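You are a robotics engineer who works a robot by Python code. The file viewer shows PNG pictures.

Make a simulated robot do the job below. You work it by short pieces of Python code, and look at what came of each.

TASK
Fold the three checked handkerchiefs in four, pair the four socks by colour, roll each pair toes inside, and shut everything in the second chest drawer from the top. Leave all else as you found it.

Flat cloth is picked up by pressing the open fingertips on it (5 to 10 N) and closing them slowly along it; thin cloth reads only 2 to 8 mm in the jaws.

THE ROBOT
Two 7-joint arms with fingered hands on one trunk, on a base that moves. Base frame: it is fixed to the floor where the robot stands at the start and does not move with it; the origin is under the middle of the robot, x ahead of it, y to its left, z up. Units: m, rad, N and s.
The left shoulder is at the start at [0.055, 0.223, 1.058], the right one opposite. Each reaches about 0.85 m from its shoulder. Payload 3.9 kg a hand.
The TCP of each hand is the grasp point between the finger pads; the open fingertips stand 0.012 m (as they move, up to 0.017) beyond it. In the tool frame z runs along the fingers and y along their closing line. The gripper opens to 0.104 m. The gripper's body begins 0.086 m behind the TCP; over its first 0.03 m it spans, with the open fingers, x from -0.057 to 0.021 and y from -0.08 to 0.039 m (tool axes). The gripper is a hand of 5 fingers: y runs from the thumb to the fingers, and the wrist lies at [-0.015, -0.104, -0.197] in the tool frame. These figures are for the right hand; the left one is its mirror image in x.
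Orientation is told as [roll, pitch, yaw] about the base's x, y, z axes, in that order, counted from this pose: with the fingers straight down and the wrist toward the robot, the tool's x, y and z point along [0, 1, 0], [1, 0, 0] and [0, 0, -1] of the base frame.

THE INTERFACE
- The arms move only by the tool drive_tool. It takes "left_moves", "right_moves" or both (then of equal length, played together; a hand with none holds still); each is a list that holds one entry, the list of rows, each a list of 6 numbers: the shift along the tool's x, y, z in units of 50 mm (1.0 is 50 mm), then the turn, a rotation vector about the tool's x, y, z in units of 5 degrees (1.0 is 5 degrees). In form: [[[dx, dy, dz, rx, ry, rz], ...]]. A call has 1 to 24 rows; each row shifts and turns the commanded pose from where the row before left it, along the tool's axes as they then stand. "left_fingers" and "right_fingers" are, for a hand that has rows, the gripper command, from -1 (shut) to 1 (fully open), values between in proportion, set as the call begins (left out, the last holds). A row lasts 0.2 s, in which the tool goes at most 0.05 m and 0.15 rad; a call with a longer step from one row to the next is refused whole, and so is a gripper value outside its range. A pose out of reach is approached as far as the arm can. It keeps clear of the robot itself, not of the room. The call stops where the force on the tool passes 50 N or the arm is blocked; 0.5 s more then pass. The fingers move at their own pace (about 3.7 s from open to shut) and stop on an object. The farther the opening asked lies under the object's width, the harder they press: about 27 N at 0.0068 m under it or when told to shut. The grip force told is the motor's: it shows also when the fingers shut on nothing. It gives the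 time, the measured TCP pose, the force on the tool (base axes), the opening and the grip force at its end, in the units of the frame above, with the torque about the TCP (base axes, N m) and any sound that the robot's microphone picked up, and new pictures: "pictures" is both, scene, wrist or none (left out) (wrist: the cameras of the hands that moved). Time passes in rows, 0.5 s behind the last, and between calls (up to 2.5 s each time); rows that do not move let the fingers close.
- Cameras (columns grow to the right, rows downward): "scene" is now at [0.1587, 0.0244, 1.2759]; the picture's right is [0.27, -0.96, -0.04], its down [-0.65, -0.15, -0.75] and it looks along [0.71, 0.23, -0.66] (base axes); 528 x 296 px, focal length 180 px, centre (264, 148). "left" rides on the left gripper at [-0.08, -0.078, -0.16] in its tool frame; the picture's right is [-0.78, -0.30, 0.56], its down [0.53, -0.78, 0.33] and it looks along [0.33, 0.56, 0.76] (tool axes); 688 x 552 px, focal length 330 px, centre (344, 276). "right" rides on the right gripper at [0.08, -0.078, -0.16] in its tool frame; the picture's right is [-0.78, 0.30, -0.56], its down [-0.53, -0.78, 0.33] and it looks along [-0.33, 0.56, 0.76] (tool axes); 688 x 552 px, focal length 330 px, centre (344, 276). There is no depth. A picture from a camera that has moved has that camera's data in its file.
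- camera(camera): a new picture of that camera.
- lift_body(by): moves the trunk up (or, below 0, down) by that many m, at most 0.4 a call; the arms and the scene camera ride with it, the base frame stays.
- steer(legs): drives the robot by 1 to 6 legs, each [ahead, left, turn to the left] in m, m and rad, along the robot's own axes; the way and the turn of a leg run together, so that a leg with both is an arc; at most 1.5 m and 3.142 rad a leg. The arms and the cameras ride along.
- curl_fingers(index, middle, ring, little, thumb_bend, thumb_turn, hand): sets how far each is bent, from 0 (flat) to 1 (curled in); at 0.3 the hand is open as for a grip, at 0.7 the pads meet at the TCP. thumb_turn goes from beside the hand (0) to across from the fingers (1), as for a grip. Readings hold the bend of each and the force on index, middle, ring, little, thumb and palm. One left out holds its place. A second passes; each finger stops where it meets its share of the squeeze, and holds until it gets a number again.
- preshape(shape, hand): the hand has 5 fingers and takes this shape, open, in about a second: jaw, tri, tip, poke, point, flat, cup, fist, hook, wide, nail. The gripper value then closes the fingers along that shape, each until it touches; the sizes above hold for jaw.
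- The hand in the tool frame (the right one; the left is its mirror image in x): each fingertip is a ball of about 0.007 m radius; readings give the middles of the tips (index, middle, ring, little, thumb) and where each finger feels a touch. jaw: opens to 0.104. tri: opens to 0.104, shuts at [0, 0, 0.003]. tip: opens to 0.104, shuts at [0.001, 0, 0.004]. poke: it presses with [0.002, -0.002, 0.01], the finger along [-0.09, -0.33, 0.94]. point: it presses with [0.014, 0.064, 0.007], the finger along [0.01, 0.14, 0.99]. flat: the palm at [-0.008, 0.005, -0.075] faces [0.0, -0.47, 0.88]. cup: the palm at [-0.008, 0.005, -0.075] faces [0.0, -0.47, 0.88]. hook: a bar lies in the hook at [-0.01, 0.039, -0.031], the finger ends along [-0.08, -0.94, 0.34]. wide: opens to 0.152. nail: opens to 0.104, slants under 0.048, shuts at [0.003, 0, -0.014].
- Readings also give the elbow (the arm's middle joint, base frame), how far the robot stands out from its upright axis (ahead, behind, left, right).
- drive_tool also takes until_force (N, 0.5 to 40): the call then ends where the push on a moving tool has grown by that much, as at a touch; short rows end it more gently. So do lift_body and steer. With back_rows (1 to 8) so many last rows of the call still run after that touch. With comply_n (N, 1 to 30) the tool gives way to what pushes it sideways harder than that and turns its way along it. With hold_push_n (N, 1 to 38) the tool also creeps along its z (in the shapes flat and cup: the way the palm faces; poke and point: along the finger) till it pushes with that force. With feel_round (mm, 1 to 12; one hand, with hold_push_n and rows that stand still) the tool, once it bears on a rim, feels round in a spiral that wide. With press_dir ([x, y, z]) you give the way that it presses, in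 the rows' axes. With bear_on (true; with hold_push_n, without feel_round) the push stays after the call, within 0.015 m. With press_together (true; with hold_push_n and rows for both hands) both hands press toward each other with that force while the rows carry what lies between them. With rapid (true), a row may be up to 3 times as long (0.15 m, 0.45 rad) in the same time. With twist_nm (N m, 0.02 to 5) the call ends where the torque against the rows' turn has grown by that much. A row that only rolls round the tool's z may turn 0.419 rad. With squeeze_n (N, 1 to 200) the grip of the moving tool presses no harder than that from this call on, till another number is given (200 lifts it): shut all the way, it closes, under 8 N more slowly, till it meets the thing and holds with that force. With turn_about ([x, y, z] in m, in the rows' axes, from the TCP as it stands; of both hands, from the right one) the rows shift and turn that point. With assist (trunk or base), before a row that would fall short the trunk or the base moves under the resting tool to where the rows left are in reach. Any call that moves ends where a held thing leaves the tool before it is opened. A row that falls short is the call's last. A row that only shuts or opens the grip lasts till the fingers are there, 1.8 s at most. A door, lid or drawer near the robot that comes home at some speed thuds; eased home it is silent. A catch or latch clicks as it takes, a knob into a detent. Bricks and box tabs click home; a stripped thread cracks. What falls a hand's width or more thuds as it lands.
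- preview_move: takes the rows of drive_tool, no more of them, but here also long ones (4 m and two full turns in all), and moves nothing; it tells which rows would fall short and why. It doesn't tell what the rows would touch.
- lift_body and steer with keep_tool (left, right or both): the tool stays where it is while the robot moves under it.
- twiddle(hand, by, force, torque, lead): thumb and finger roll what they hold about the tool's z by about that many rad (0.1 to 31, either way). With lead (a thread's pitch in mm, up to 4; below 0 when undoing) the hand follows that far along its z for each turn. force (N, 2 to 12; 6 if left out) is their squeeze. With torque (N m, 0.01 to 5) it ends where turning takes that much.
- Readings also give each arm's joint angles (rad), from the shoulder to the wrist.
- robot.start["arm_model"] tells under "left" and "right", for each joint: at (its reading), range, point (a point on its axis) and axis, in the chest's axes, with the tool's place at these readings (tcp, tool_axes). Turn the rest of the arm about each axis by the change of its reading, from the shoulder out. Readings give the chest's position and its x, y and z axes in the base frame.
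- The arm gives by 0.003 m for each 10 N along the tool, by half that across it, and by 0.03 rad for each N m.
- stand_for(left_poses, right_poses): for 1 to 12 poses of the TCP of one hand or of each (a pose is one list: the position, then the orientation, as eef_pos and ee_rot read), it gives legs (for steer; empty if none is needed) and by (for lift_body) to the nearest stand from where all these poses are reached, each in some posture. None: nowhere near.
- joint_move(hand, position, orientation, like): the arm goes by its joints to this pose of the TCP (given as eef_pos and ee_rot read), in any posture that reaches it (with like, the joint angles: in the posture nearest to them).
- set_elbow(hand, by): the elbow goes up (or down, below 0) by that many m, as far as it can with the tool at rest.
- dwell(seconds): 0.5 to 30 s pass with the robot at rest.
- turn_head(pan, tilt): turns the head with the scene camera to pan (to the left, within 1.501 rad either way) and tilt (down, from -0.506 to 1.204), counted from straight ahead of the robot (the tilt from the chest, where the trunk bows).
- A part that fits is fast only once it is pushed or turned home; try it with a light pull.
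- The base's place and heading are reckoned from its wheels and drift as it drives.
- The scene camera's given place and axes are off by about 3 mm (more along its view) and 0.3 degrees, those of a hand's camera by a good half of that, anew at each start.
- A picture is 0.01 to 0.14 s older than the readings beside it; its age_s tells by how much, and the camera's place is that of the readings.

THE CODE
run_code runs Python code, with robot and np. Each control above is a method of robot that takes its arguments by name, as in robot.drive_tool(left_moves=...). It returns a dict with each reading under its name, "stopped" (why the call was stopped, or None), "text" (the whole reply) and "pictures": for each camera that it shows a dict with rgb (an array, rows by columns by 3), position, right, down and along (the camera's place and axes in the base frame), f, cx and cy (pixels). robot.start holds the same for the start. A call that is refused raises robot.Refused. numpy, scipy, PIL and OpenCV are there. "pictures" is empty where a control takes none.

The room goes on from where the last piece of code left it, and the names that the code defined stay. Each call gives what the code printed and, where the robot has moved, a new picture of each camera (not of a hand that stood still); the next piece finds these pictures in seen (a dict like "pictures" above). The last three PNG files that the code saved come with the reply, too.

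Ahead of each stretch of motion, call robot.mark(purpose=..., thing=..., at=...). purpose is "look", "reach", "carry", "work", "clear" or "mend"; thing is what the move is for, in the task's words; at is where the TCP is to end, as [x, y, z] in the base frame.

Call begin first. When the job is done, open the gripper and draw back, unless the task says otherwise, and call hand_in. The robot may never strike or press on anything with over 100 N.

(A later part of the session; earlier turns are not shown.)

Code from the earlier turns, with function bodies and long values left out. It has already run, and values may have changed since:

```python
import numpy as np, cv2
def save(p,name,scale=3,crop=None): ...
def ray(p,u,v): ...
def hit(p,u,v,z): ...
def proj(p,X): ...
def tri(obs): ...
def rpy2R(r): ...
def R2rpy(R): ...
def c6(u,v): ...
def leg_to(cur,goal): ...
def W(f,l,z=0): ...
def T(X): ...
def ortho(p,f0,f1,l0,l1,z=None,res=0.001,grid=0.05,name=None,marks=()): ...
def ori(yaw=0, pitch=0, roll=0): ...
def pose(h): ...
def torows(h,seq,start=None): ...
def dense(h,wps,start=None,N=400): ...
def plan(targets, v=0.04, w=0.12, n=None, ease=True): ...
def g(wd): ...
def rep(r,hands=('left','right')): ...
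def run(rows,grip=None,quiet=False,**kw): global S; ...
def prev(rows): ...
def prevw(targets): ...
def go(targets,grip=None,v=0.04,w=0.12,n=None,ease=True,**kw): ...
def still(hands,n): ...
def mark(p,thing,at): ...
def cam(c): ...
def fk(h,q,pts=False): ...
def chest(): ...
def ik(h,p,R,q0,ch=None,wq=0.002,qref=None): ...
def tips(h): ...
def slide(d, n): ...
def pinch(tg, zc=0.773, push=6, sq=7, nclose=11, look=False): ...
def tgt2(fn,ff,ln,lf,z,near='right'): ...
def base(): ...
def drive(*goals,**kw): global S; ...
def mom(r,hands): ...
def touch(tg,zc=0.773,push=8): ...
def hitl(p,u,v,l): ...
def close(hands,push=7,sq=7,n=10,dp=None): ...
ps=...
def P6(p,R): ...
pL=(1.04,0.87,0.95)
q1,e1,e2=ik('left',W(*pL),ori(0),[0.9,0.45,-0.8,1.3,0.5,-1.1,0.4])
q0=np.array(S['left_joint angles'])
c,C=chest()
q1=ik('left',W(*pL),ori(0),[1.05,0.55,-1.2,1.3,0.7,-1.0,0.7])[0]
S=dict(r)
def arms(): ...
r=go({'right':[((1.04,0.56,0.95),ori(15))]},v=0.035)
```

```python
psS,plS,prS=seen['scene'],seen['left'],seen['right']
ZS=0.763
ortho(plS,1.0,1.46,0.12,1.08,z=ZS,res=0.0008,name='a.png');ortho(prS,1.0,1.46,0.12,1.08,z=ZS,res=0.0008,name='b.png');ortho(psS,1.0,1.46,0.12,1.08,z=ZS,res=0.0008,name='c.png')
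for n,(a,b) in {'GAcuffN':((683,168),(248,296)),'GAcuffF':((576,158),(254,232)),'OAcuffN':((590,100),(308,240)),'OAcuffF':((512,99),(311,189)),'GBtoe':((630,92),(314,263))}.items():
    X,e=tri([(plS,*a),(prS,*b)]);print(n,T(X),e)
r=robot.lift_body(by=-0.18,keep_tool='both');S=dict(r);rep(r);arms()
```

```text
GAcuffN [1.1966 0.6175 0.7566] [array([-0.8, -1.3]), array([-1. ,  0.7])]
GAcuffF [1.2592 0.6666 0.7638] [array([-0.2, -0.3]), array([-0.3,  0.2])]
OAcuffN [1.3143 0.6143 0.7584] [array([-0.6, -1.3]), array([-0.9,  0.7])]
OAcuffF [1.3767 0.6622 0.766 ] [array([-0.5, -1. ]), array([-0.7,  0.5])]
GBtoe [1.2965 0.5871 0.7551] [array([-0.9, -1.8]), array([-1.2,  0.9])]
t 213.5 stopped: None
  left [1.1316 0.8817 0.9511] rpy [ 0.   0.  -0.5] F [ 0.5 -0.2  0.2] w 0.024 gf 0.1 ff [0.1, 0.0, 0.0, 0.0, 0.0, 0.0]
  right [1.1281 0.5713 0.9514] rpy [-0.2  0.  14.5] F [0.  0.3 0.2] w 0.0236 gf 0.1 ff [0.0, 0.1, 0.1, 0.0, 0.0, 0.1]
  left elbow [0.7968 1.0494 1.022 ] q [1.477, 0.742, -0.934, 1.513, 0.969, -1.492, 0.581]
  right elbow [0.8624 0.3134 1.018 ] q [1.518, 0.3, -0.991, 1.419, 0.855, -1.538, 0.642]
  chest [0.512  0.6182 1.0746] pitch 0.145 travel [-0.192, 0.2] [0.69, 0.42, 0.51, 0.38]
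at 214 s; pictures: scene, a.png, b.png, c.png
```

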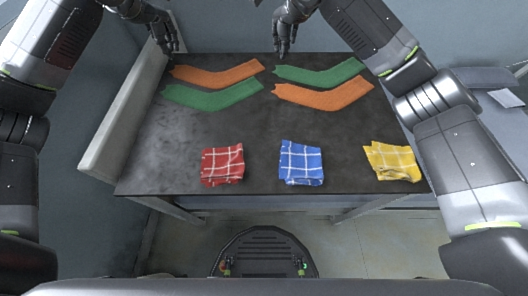

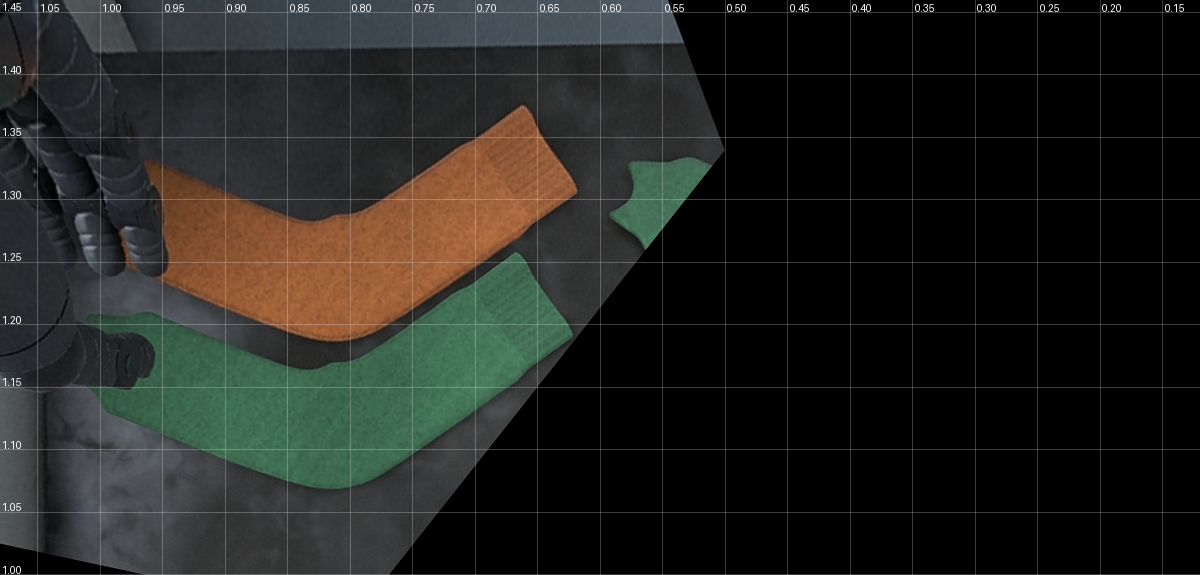

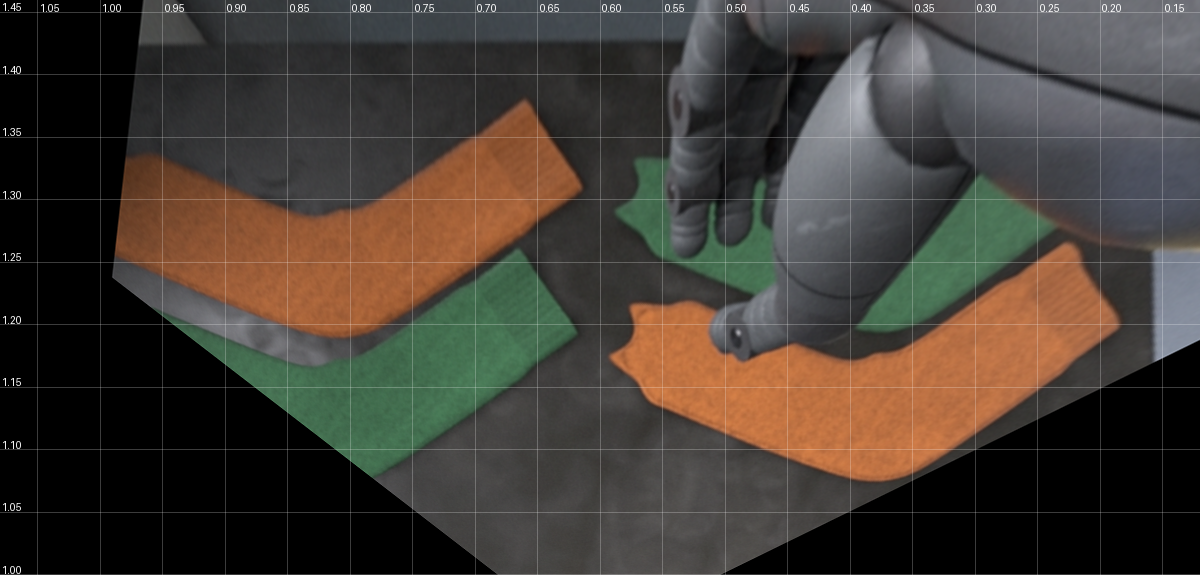

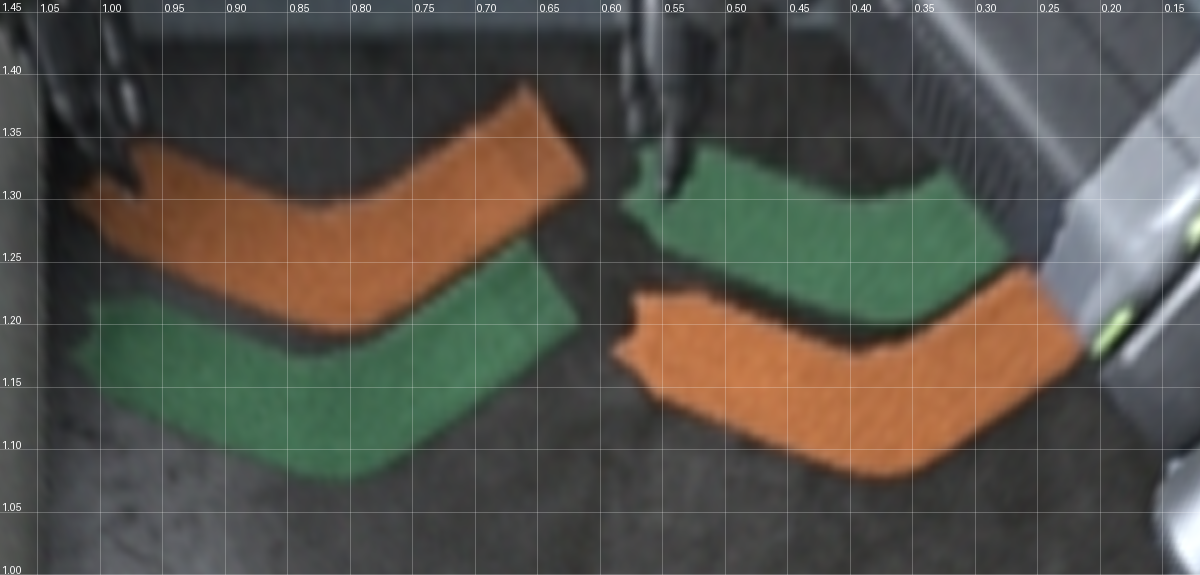

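```python
gT,gC=np.array([1.167,0.970]),np.array([1.208,0.672]);dG=np.array([0.124,-0.436])
def P(p,z): return (float(p[0]),float(p[1]),z)
for yl,yr,pt in [(0,30,30),(-10,22,35),(-15,15,35)]:
    prevw({'left':[(P(gT,0.80),ori(0)),(P(gT,0.775),ori(0)),(P(gT-[0.04,0.03],0.93),ori(0,15)),(P(gT+dG-[0.08,0],0.92),ori(yl,pt)),(P(gT+dG,0.79),ori(yl,pt))],'right':[(P(gC,0.80),ori(30)),(P(gC,0.775),ori(30)),(P(gC-[0.04,0.03],0.93),ori(30,15)),(P(gC+dG-[0.08,0],0.92),ori(yr,pt)),(P(gC+dG,0.79),ori(yr,pt))]})
```

```text
5 rows: left hand would fall short: row 5 (row 5: joint 2 at its end (1 is at the shoulder); short by 0.022 m and 0.0 rad; no clear posture reaches the last pose from here; it does with the base 0.1 m ahead and 0.0 to the left; with assist the robot looks for a place from which the rows are in reach)
right hand would fall short: row 5 (row 5: the arm is stretched; short by 0.109 m and 0.0 rad; the last pose is in reach with the trunk moved by -0.15 m; with assist the robot looks for a place from which the rows are in reach)
left fingertips at the last pose, as now bent (base frame): [[0.25, -1.388, 0.794], [0.267, -1.391, 0.794], [0.283, -1.393, 0.798], [0.298, -1.392, 0.81], [0.263, -1.356, 0.776]]
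right fingertips at the last pose, as now bent (base frame): [[-0.029, -1.366, 0.794], [-0.046, -1.372, 0.794], [-0.062, -1.376, 0.796], [-0.077, -1.376, 0.81], [-0.045, -1.337, 0.776]]
5 rows: right hand would fall short: row 5 (row 5: the arm is stretched; short by 0.067 m and 0.0 rad; the last pose is in reach with the trunk moved by -0.15 m; with assist the robot looks for a place from which the rows are in reach)
left fingertips at the last pose, as now bent (base frame): [[0.248, -1.386, 0.796], [0.263, -1.392, 0.796], [0.279, -1.396, 0.799], [0.295, -1.397, 0.811], [0.265, -1.358, 0.775]]
right fingertips at the last pose, as now bent (base frame): [[-0.032, -1.367, 0.795], [-0.049, -1.37, 0.795], [-0.066, -1.372, 0.798], [-0.08, -1.369, 0.811], [-0.043, -1.338, 0.775]]
5 rows: right hand would fall short: row 5 (row 5: the arm is stretched; short by 0.042 m and 0.0 rad; the last pose is in reach with the trunk moved by -0.15 m; with assist the robot looks for a place from which the rows are in reach)
left fingertips at the last pose, as now bent (base frame): [[0.247, -1.384, 0.796], [0.262, -1.392, 0.796], [0.277, -1.397, 0.799], [0.292, -1.4, 0.811], [0.266, -1.359, 0.775]]
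right fingertips at the last pose, as now bent (base frame): [[-0.034, -1.368, 0.795], [-0.051, -1.369, 0.795], [-0.068, -1.368, 0.798], [-0.082, -1.364, 0.811], [-0.041, -1.338, 0.775]]
at 214 s; pictures: scene
```

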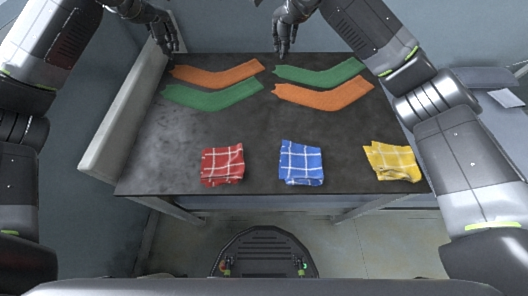

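```python
mark("reach","green socks",P(gC,0.776))
r=robot.set_elbow(hand='left',by=0.08);S=dict(r);arms()
t={'left':[(P(gT-[0.008,0.02],0.86),ori(0))],'right':[(P(gC-[0.015,0.02],0.86),ori(22))]}
r=go(t,grip={'left':0.05,'right':0.05},v=0.03);arms()
if T(S['left_elbow'])[2]>1.0:
    r=go({'left':[(P(gT,0.792),ori(0))],'right':[(P(gC,0.792),ori(22))]},v=0.025);arms()
    pl=cam('left');pr=cam('right')
    ortho(pl,1.04,1.34,0.56,1.08,z=ZS,res=0.0006,name='a.png',marks=tips('left')[[0,1,4]]);ortho(pr,1.04,1.34,0.56,1.08,z=ZS,res=0.0006,name='b.png',marks=tips('right')[[0,1,4]])
```

```text
left elbow [0.7813 1.0697 1.1   ] q [1.84, 0.836, -1.506, 1.513, 1.234, -1.23, 0.716]
  right elbow [0.8624 0.3134 1.017 ] q [1.517, 0.3, -0.993, 1.419, 0.855, -1.536, 0.642]
  chest [0.5117 0.6182 1.0743] pitch 0.145 travel [-0.192, 0.2] [0.69, 0.42, 0.52, 0.38]
t 217.2 stopped: None
  left [1.1593 0.9484 0.8595] rpy [-0.1  0.3 -0.1] F [ 0.6  0.3 -0.1] w 0.0493 gf 0.1 ff [0.0, 0.0, 0.1, 0.0, 0.1, 0.0]
  right [1.1932 0.6509 0.8607] rpy [ 0.1  0.  21.9] F [0.1 0.2 0.3] w 0.0491 gf 0.0 ff [0.1, 0.1, 0.0, 0.1, 0.0, 0.0]
  > left joints allow a turn about the tool's z of: [1.222, -1.745]
  > right joints allow a turn about the tool's z of: [1.047, -0.698]
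  left elbow [0.7732 1.0792 1.061 ] q [1.681, 0.878, -1.541, 1.342, 1.223, -1.002, 0.559]
  right elbow [0.8696 0.4068 1.001 ] q [1.478, 0.016, -1.047, 0.89, 0.813, -1.194, 0.386]
  chest [0.5124 0.619  1.0734] pitch 0.147 travel [-0.192, 0.2] [0.77, 0.42, 0.53, 0.29]
t 218.6 stopped: None
  left [1.1671 0.9704 0.792 ] rpy [-0.2 -0.2 -0.1] F [0.5 0.  0.2] w 0.0495 gf 0.0 ff [0.0, 0.1, 0.1, 0.0, 0.0, 0.1]
  right [1.2089 0.6718 0.7916] rpy [ 0.1  0.  21.9] F [0.2 0.2 0.2] w 0.0491 gf 0.0 ff [0.0, 0.0, 0.0, 0.0, 0.1, 0.0]
  > left joints allow a turn about the tool's z of: [1.047, -1.745]
  > right joints allow a turn about the tool's z of: [0.524, -0.349]
  left elbow [0.7736 1.0773 1.034 ] q [1.557, 0.866, -1.557, 1.243, 1.204, -0.843, 0.513]
  right elbow [0.8662 0.4429 1.004 ] q [1.494, -0.093, -1.297, 0.607, 0.991, -0.937, 0.363]
  chest [0.5123 0.6194 1.0741] pitch 0.146 travel [-0.192, 0.2] [0.78, 0.42, 0.52, 0.28]
at 219 s; pictures: scene, right, left, a.png, b.png
```

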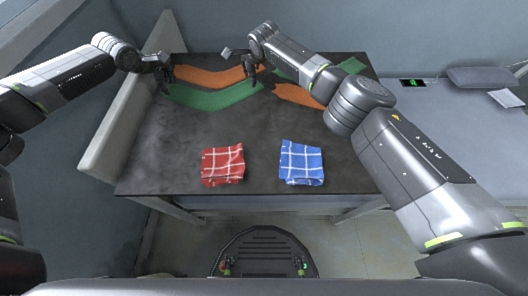

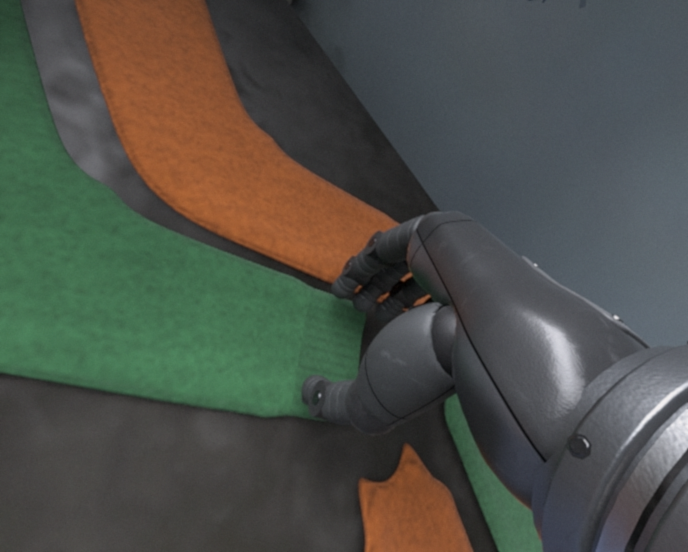

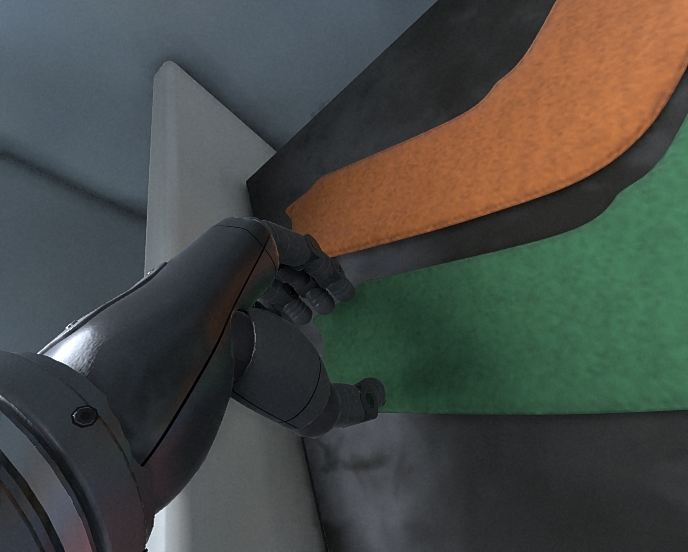

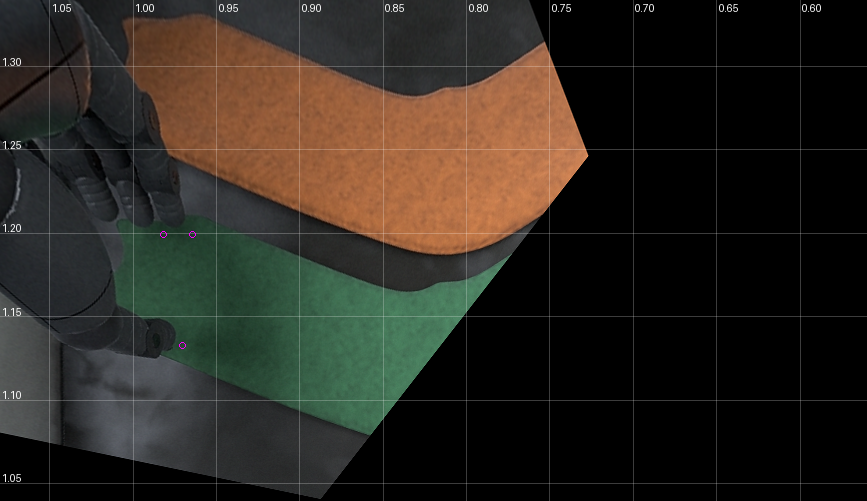

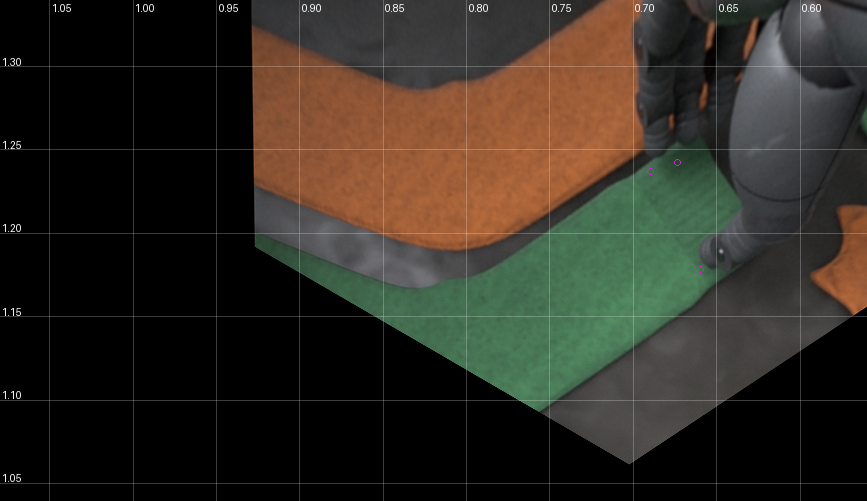

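```python
tg={'left':(gT,ori(0)),'right':(gC,ori(22))}
r=touch(tg,zc=0.777,push=6)
if min(r['left_wrist_force'][2],r['right_wrist_force'][2])<3.5:
    r=run(still(tg,3),hold_push_n=6);mom(r,tg)
r=close(['left','right'],push=6)
save(cam('left'),'a.png',3,(260,220,560,460));save(cam('right'),'b.png',3,(130,220,430,460))
```

```text
t 220.0 stopped: None
  left [1.1678 0.9697 0.7724] rpy [ 0.2 -0.5 -0.1] F [-0.   0.1  6.5] w 0.0495 gf 0.1 ff [0.1, 0.1, 0.0, 0.1, 0.1, 0.0]
  right [1.2073 0.6723 0.773 ] rpy [ 0.  -0.2 22.4] F [ 0.4 -0.4  6.9] w 0.0495 gf 0.0 ff [0.0, 0.1, 0.1, 0.1, 0.1, 0.0]
  > left_mean force: [0.31, -0.3, 3.68]
  > right_mean force: [-0.48, -0.43, 4.21]
  > left joints allow a turn about the tool's z of: [1.047, -1.745]
  > right joints allow a turn about the tool's z of: [0.524, -0.175]
  left Fz 6.5 M tool [0.16 0.01 0.  ] tip z [0.7684 0.7679 0.7728 0.7849 0.7689]
  right Fz 6.9 M tool [ 0.14 -0.08 -0.  ] tip z [0.7691 0.7698 0.7721 0.785  0.7692]
t 224.3 stopped: None
  left [1.1679 0.9691 0.7737] rpy [ 0.2 -0.4 -0.1] F [ 0.6 -0.2  5.4] w 0.0 gf 7.2 ff [0.1, 0.0, 0.0, 0.1, 0.0, 0.0]
  right [1.2064 0.6732 0.7739] rpy [ 0.1  0.  22.5] F [-0.6  0.2  6. ] w 0.0 gf 7.1 ff [0.0, 0.0, 0.1, 0.1, 0.0, 0.0]
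  > left_mean force: [-0.41, -0.26, 6.04]
  > right_mean force: [0.35, 0.69, 5.78]
  > left joints allow a turn about the tool's z of: [1.047, -1.745]
  > right joints allow a turn about the tool's z of: [0.524, -0.349]
left [[-0.0072, 0.0047, 0.0048], [0.0108, 0.0042, 0.0041], [0.0001, -0.0094, 0.0041]]
right [[0.0059, 0.0044, 0.0041], [-0.0122, 0.0043, 0.0042], [-0.0002, -0.0115, 0.005]]
at 224 s; pictures: scene, right, left, a.png, b.png
```

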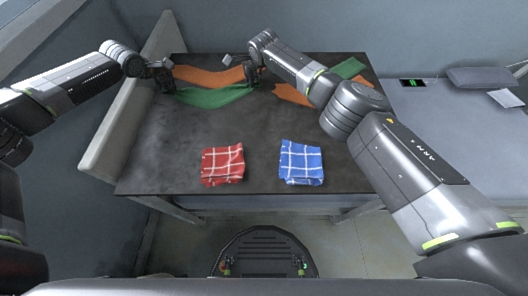

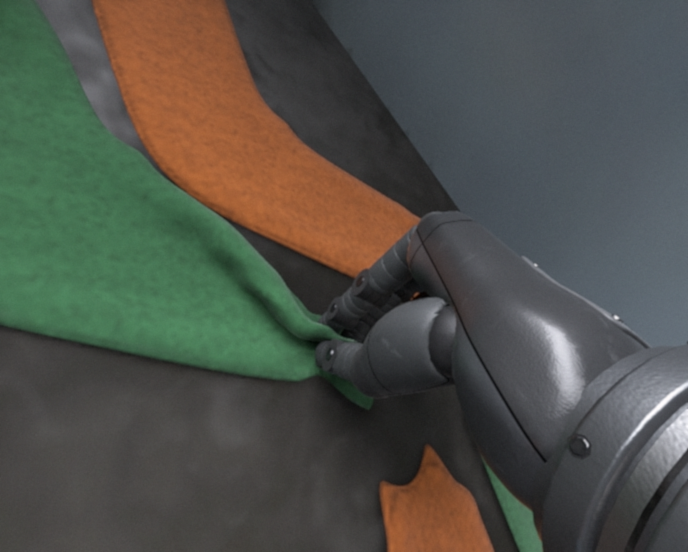

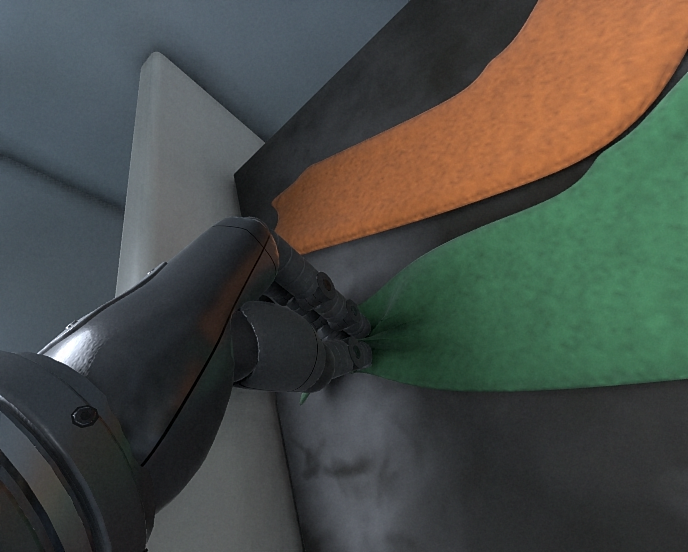

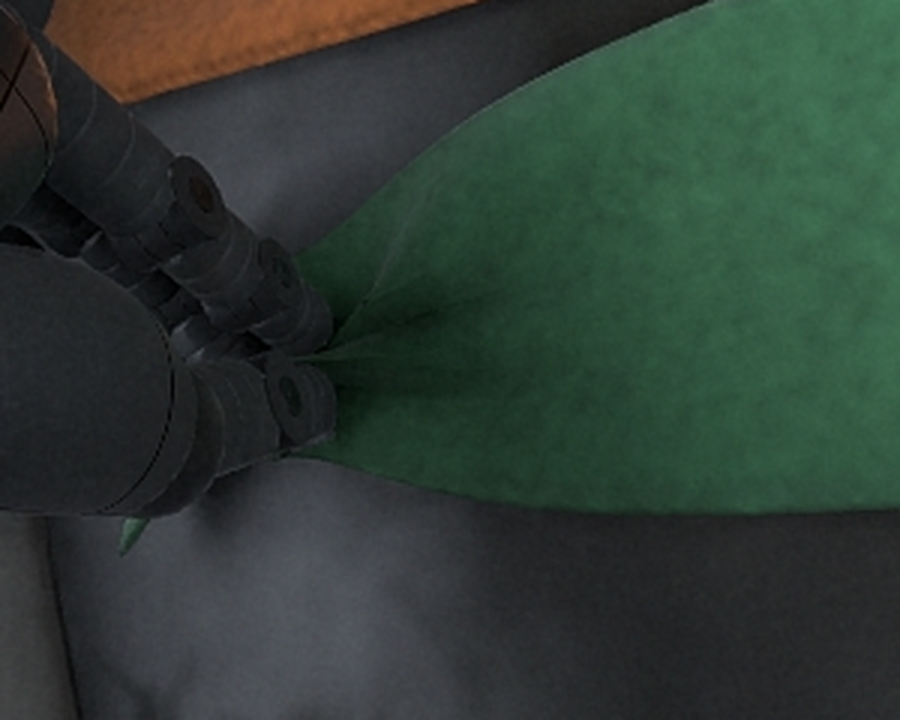

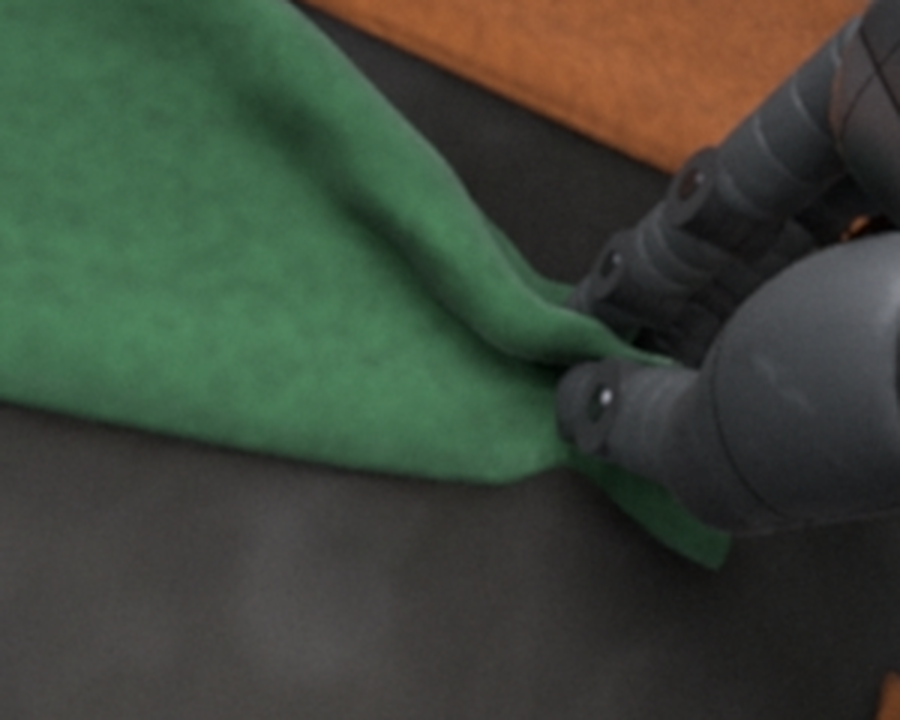

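```python
mark("carry","green socks",P(gC+dG,0.79))
r=go({'left':[(P(gT-[0.008,0.002],0.82),ori(0))],'right':[(P(gC-[0.008,0.0],0.82),ori(22))]},v=0.014)
save(cam('left'),'a.png',1)
if min(r['left_gripper_force'],r['right_gripper_force'])>5:
    r=go({'left':[(P(gT-[0.035,0.005],0.875),ori(0,5)),(P(gT-[0.06,0.03],0.925),ori(-3,12))],'right':[(P(gC-[0.035,0.003],0.875),ori(21,5)),(P(gC-[0.06,0.028],0.925),ori(20,12))]},v=0.02);arms()
```

```text
t 225.8 stopped: None
  left [1.1587 0.9692 0.8161] rpy [0.2 0.4 0.5] F [0.6 0.  0. ] w 0.0 gf 6.5 ff [0.1, 0.0, 0.0, 0.0, 0.0, 0.0]
  right [1.2005 0.6715 0.8162] rpy [-0.1 -0.2 21.9] F [0.1 0.4 0.2] w 0.0 gf 7.4 ff [0.1, 0.0, 0.1, 0.0, 0.0, 0.1]
  > left joints allow a turn about the tool's z of: [1.047, -1.745]
  > right joints allow a turn about the tool's z of: [0.698, -0.524]
t 227.8 stopped: None
  left [1.1065 0.9398 0.9246] rpy [ -0.1 -11.8  -3.1] F [ 0.1 -0.3  0.1] w 0.0 gf 6.7 ff [0.0, 0.0, 0.0, 0.0, 0.0, 0.0]
  right [1.147  0.6436 0.925 ] rpy [ -0.2 -11.6  20.2] F [0.2 0.1 0.1] w 0.0 gf 7.0 ff [0.0, 0.0, 0.0, 0.0, 0.0, 0.0]
  > left joints allow a turn about the tool's z of: [2.443, -2.793]
  > right joints allow a turn about the tool's z of: [1.745, -1.571]
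  left elbow [0.7093 1.1262 1.07  ] q [1.703, 1.119, -1.468, 1.761, 1.052, -0.972, 0.735]
  right elbow [0.8674 0.3185 1.059 ] q [1.67, 0.291, -1.412, 1.421, 0.883, -1.112, 0.874]
  chest [0.5112 0.6186 1.0746] pitch 0.145 travel [-0.192, 0.2] [0.69, 0.42, 0.58, 0.37]
at 228 s; pictures: scene, right, left, a.png
```

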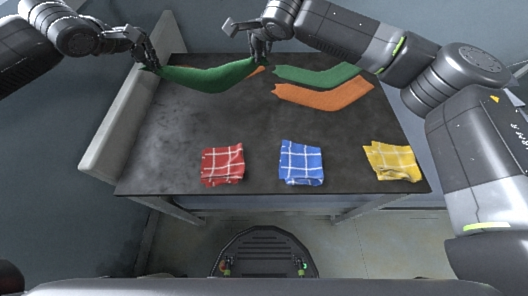

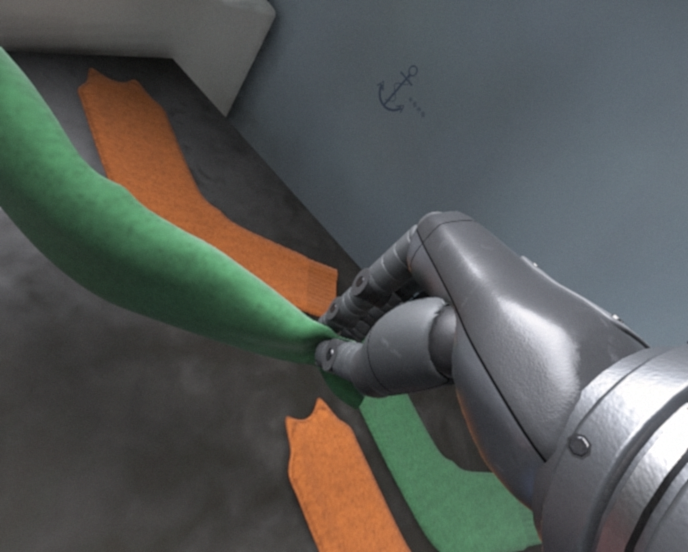

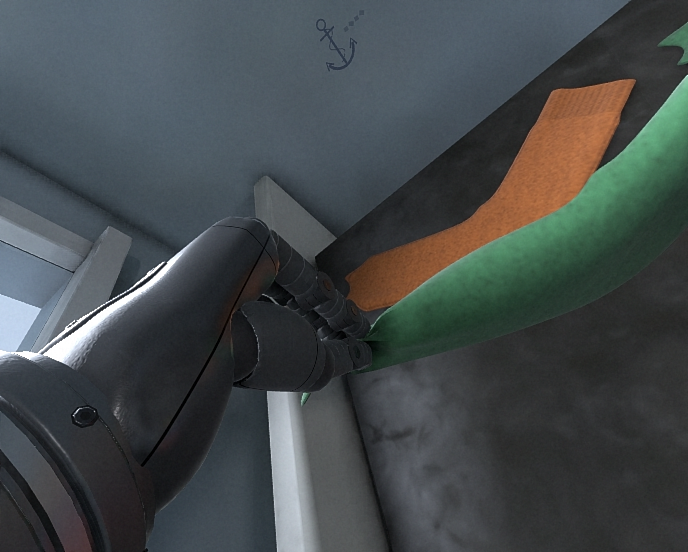

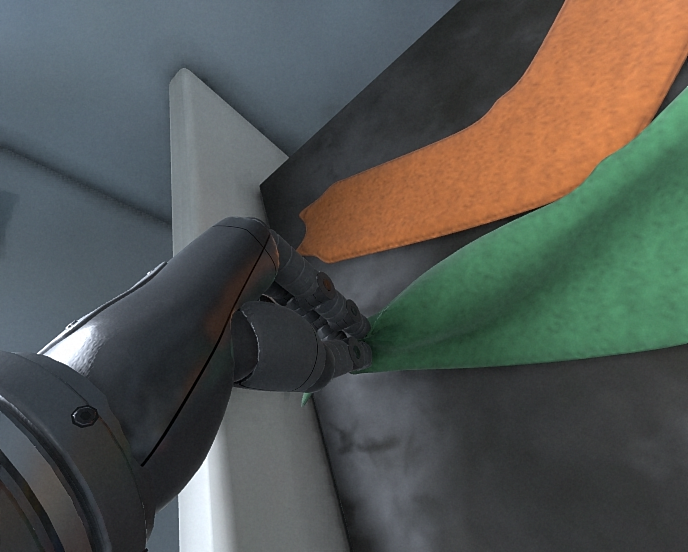

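```python
t={'left':[(P(gT+dG-[0.11,0],0.915),ori(-10,25))],'right':[(P(gC+dG-[0.11,0],0.915),ori(16,25))]}
o=prev(plan(t,v=0.035))
if 'every row' in o['text']:
    r=go(t,v=0.035);arms()
    r=robot.lift_body(by=-0.14,keep_tool='both');S=dict(r);rep(r);arms()
    t={'left':[(P(gT+dG-[0.06,0],0.865),ori(-12,30)),(P(gT+dG-[0.015,0],0.815),ori(-12,33)),(P(gT+dG,0.787),ori(-12,33))],'right':[(P(gC+dG-[0.06,0],0.865),ori(16,30)),(P(gC+dG-[0.015,0],0.815),ori(16,33)),(P(gC+dG,0.787),ori(16,33))]}
    prevw(t)
    pl=cam('left');pr=cam('right');ps=cam('scene')
    ortho(pl,1.0,1.46,0.12,0.7,z=ZS,res=0.0008,name='a.png');ortho(ps,1.0,1.46,0.12,0.7,z=ZS,res=0.0008,name='c.png')
```

```text
14 rows: every row is in reach
left fingertips at the last pose, as now bent (base frame): [[0.274, -1.268, 0.913], [0.292, -1.274, 0.912], [0.309, -1.275, 0.915], [0.324, -1.276, 0.927], [0.286, -1.258, 0.906]]
right fingertips at the last pose, as now bent (base frame): [[-0.01, -1.248, 0.911], [-0.027, -1.25, 0.913], [-0.044, -1.245, 0.914], [-0.06, -1.242, 0.925], [-0.018, -1.235, 0.906]]
t 232.2 stopped: None
  left [1.1803 0.533  0.9148] rpy [  0.4 -25.3 -10. ] F [-0.9 -0.3  0.2] w 0.0 gf 7.4 ff [0.0, 0.1, 0.0, 0.0, 0.1, 0.1]
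  right [1.2208 0.236  0.9147] rpy [ -0.  -25.2  15.6] F [0.2 0.1 0.2] w 0.0 gf 6.8 ff [0.1, 0.0, 0.1, 0.0, 0.1, 0.1]
  > left joints allow a turn about the tool's z of: [0.873, -1.222]
  > right joints allow a turn about the tool's z of: [0.0, 0.0]
  left elbow [0.8759 0.8544 1.047 ] q [1.644, 0.103, -1.525, 1.307, 0.476, -1.107, 1.279]
  right elbow [0.7498 0.1369 1.034 ] q [1.515, 0.958, -1.285, 1.171, 1.548, -0.555, -0.152]
  chest [0.5119 0.6152 1.0742] pitch 0.146 travel [-0.192, 0.2] [0.76, 0.42, 0.3, 0.55]
t 235.1 stopped: None
  left [1.1802 0.5338 0.9167] rpy [  0.4 -25.4 -10. ] F [-0.8 -0.3 -0.5] w 0.0 gf 7.2 ff [0.0, 0.0, 0.1, 0.0, 0.0, 0.0]
  right [1.2199 0.2356 0.9155] rpy [ -0.1 -25.3  15.6] F [-0.1 -0.   0. ] w 0.0 gf 6.5 ff [0.1, 0.1, 0.0, 0.0, 0.0, 0.1]
  left elbow [0.941  0.8607 0.956 ] q [2.133, 0.122, -1.279, 1.501, 0.696, -1.452, 1.138]
  right elbow [0.7847 0.1114 0.917 ] q [2.033, 1.093, -1.148, 1.412, 1.473, -0.953, 0.042]
  chest [0.5854 0.6154 0.9136] pitch 0.398 travel [-0.052, 0.34] [0.76, 0.46, 0.31, 0.58]
3 rows: every row is in reach
left fingertips at the last pose, as now bent (base frame): [[0.251, -1.376, 0.784], [0.268, -1.383, 0.783], [0.285, -1.384, 0.785], [0.301, -1.384, 0.796], [0.263, -1.368, 0.776]]
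right fingertips at the last pose, as now bent (base frame): [[-0.032, -1.359, 0.784], [-0.049, -1.361, 0.784], [-0.065, -1.355, 0.786], [-0.082, -1.351, 0.796], [-0.04, -1.346, 0.776]]
at 236 s; pictures: scene, right, left, a.png, c.png
```

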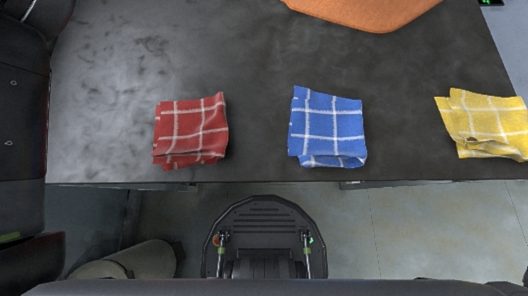

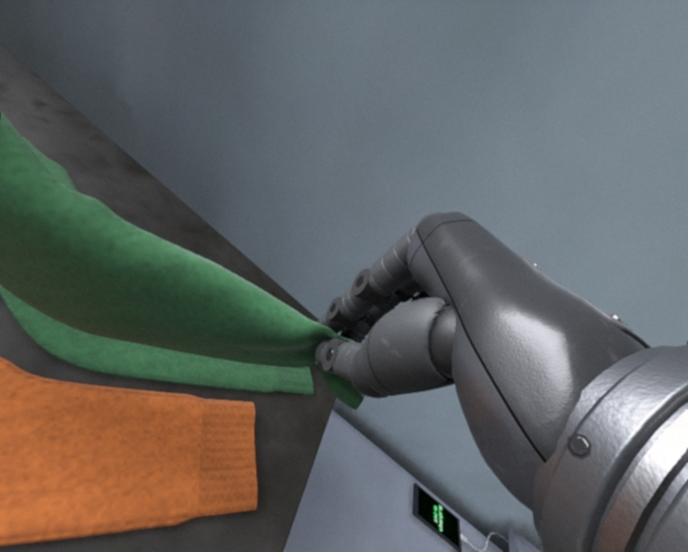

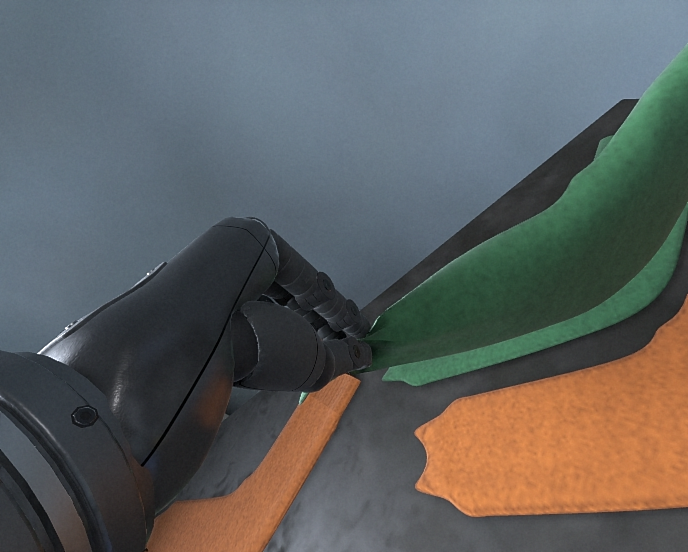

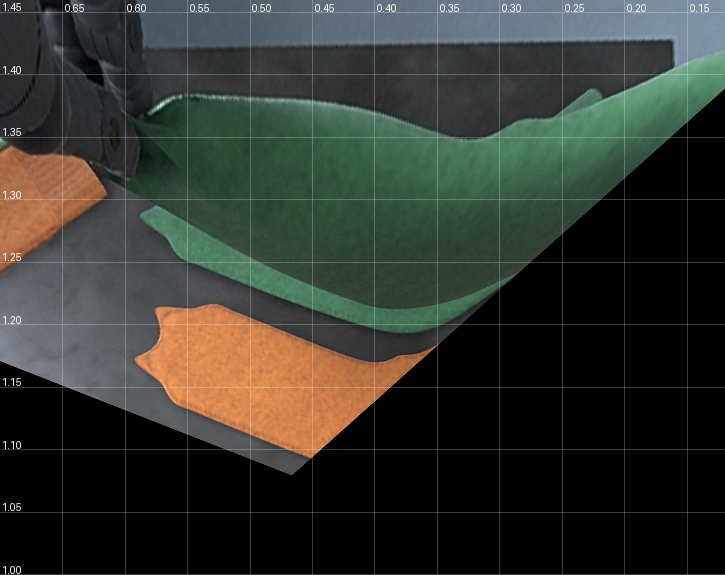

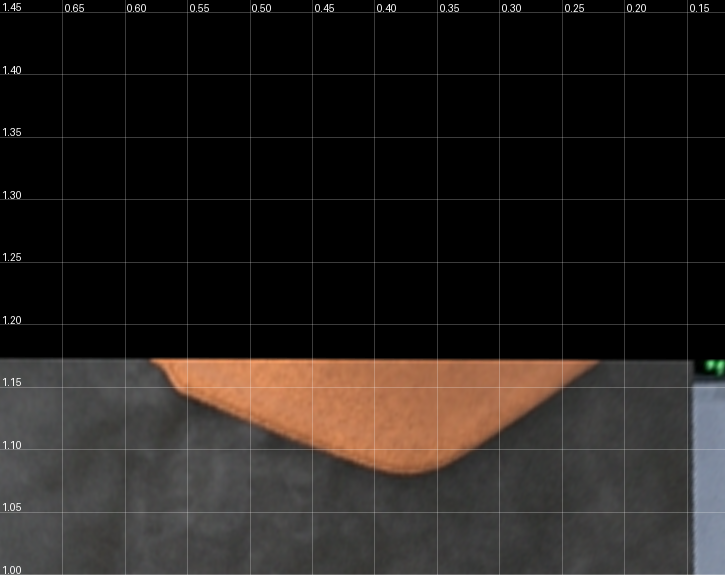

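```python
r=robot.turn_head(pan=0.0,tilt=0.35);S=dict(r)
ps=r['pictures']['scene'];save(ps,'a.png',3)
t={'left':[(P(gT+dG-[0.103,0],0.889),ori(-10,27)),(P(gT+dG-[0.06,0],0.866),ori(-11,30)),(P(gT+dG-[0.018,0],0.822),ori(-11,30)),(P(gT+dG,0.785),ori(-11,25))],'right':[(P(gC+dG-[0.103,0],0.889),ori(16,27)),(P(gC+dG-[0.06,0],0.866),ori(16,30)),(P(gC+dG-[0.018,0],0.822),ori(16,30)),(P(gC+dG,0.785),ori(16,25))]}
o=prev(plan(t,v=0.016))
if 'every row' in o['text']:
    r=go(t,v=0.016);arms()
    pl=cam('left');pr=cam('right');ps=cam('scene')
    ortho(pl,1.1,1.46,0.12,0.7,z=ZS,res=0.0008,name='b.png');ortho(pr,1.1,1.46,0.12,0.7,z=ZS,res=0.0008,name='c.png')
```

```text
13 rows: every row is in reach
left fingertips at the last pose, as now bent (base frame): [[0.251, -1.376, 0.783], [0.268, -1.382, 0.782], [0.285, -1.383, 0.785], [0.301, -1.385, 0.797], [0.263, -1.366, 0.776]]
right fingertips at the last pose, as now bent (base frame): [[-0.032, -1.358, 0.782], [-0.049, -1.36, 0.783], [-0.065, -1.355, 0.785], [-0.081, -1.352, 0.796], [-0.04, -1.344, 0.777]]
t 240.1 stopped: None
  left [1.291  0.5335 0.785 ] rpy [ -0.1 -24.9 -11. ] F [-1.  -0.2  0. ] w 0.0 gf 6.8 ff [0.1, 0.1, 0.0, 0.0, 0.0, 0.0]
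  right [1.3323 0.237  0.7846] rpy [  0.4 -25.   16.1] F [-0.1  0.4  0.5] w 0.0 gf 7.1 ff [0.1, 0.0, 0.1, 0.0, 0.0, 0.0]
  > left joints allow a turn about the tool's z of: [1.222, -0.873]
  > right joints allow a turn about the tool's z of: [1.92, -0.349]
  left elbow [0.9467 0.8333 0.884 ] q [1.92, 0.038, -1.381, 1.096, 0.548, -1.03, 1.049]
  right elbow [0.8623 0.1755 0.874 ] q [1.841, 0.784, -1.155, 0.888, 1.606, -0.703, -0.347]
  chest [0.5865 0.6155 0.9133] pitch 0.399 travel [-0.052, 0.34] [0.87, 0.46, 0.29, 0.52]
at 240 s; pictures: scene, right, left, a.png, b.png, c.png
```

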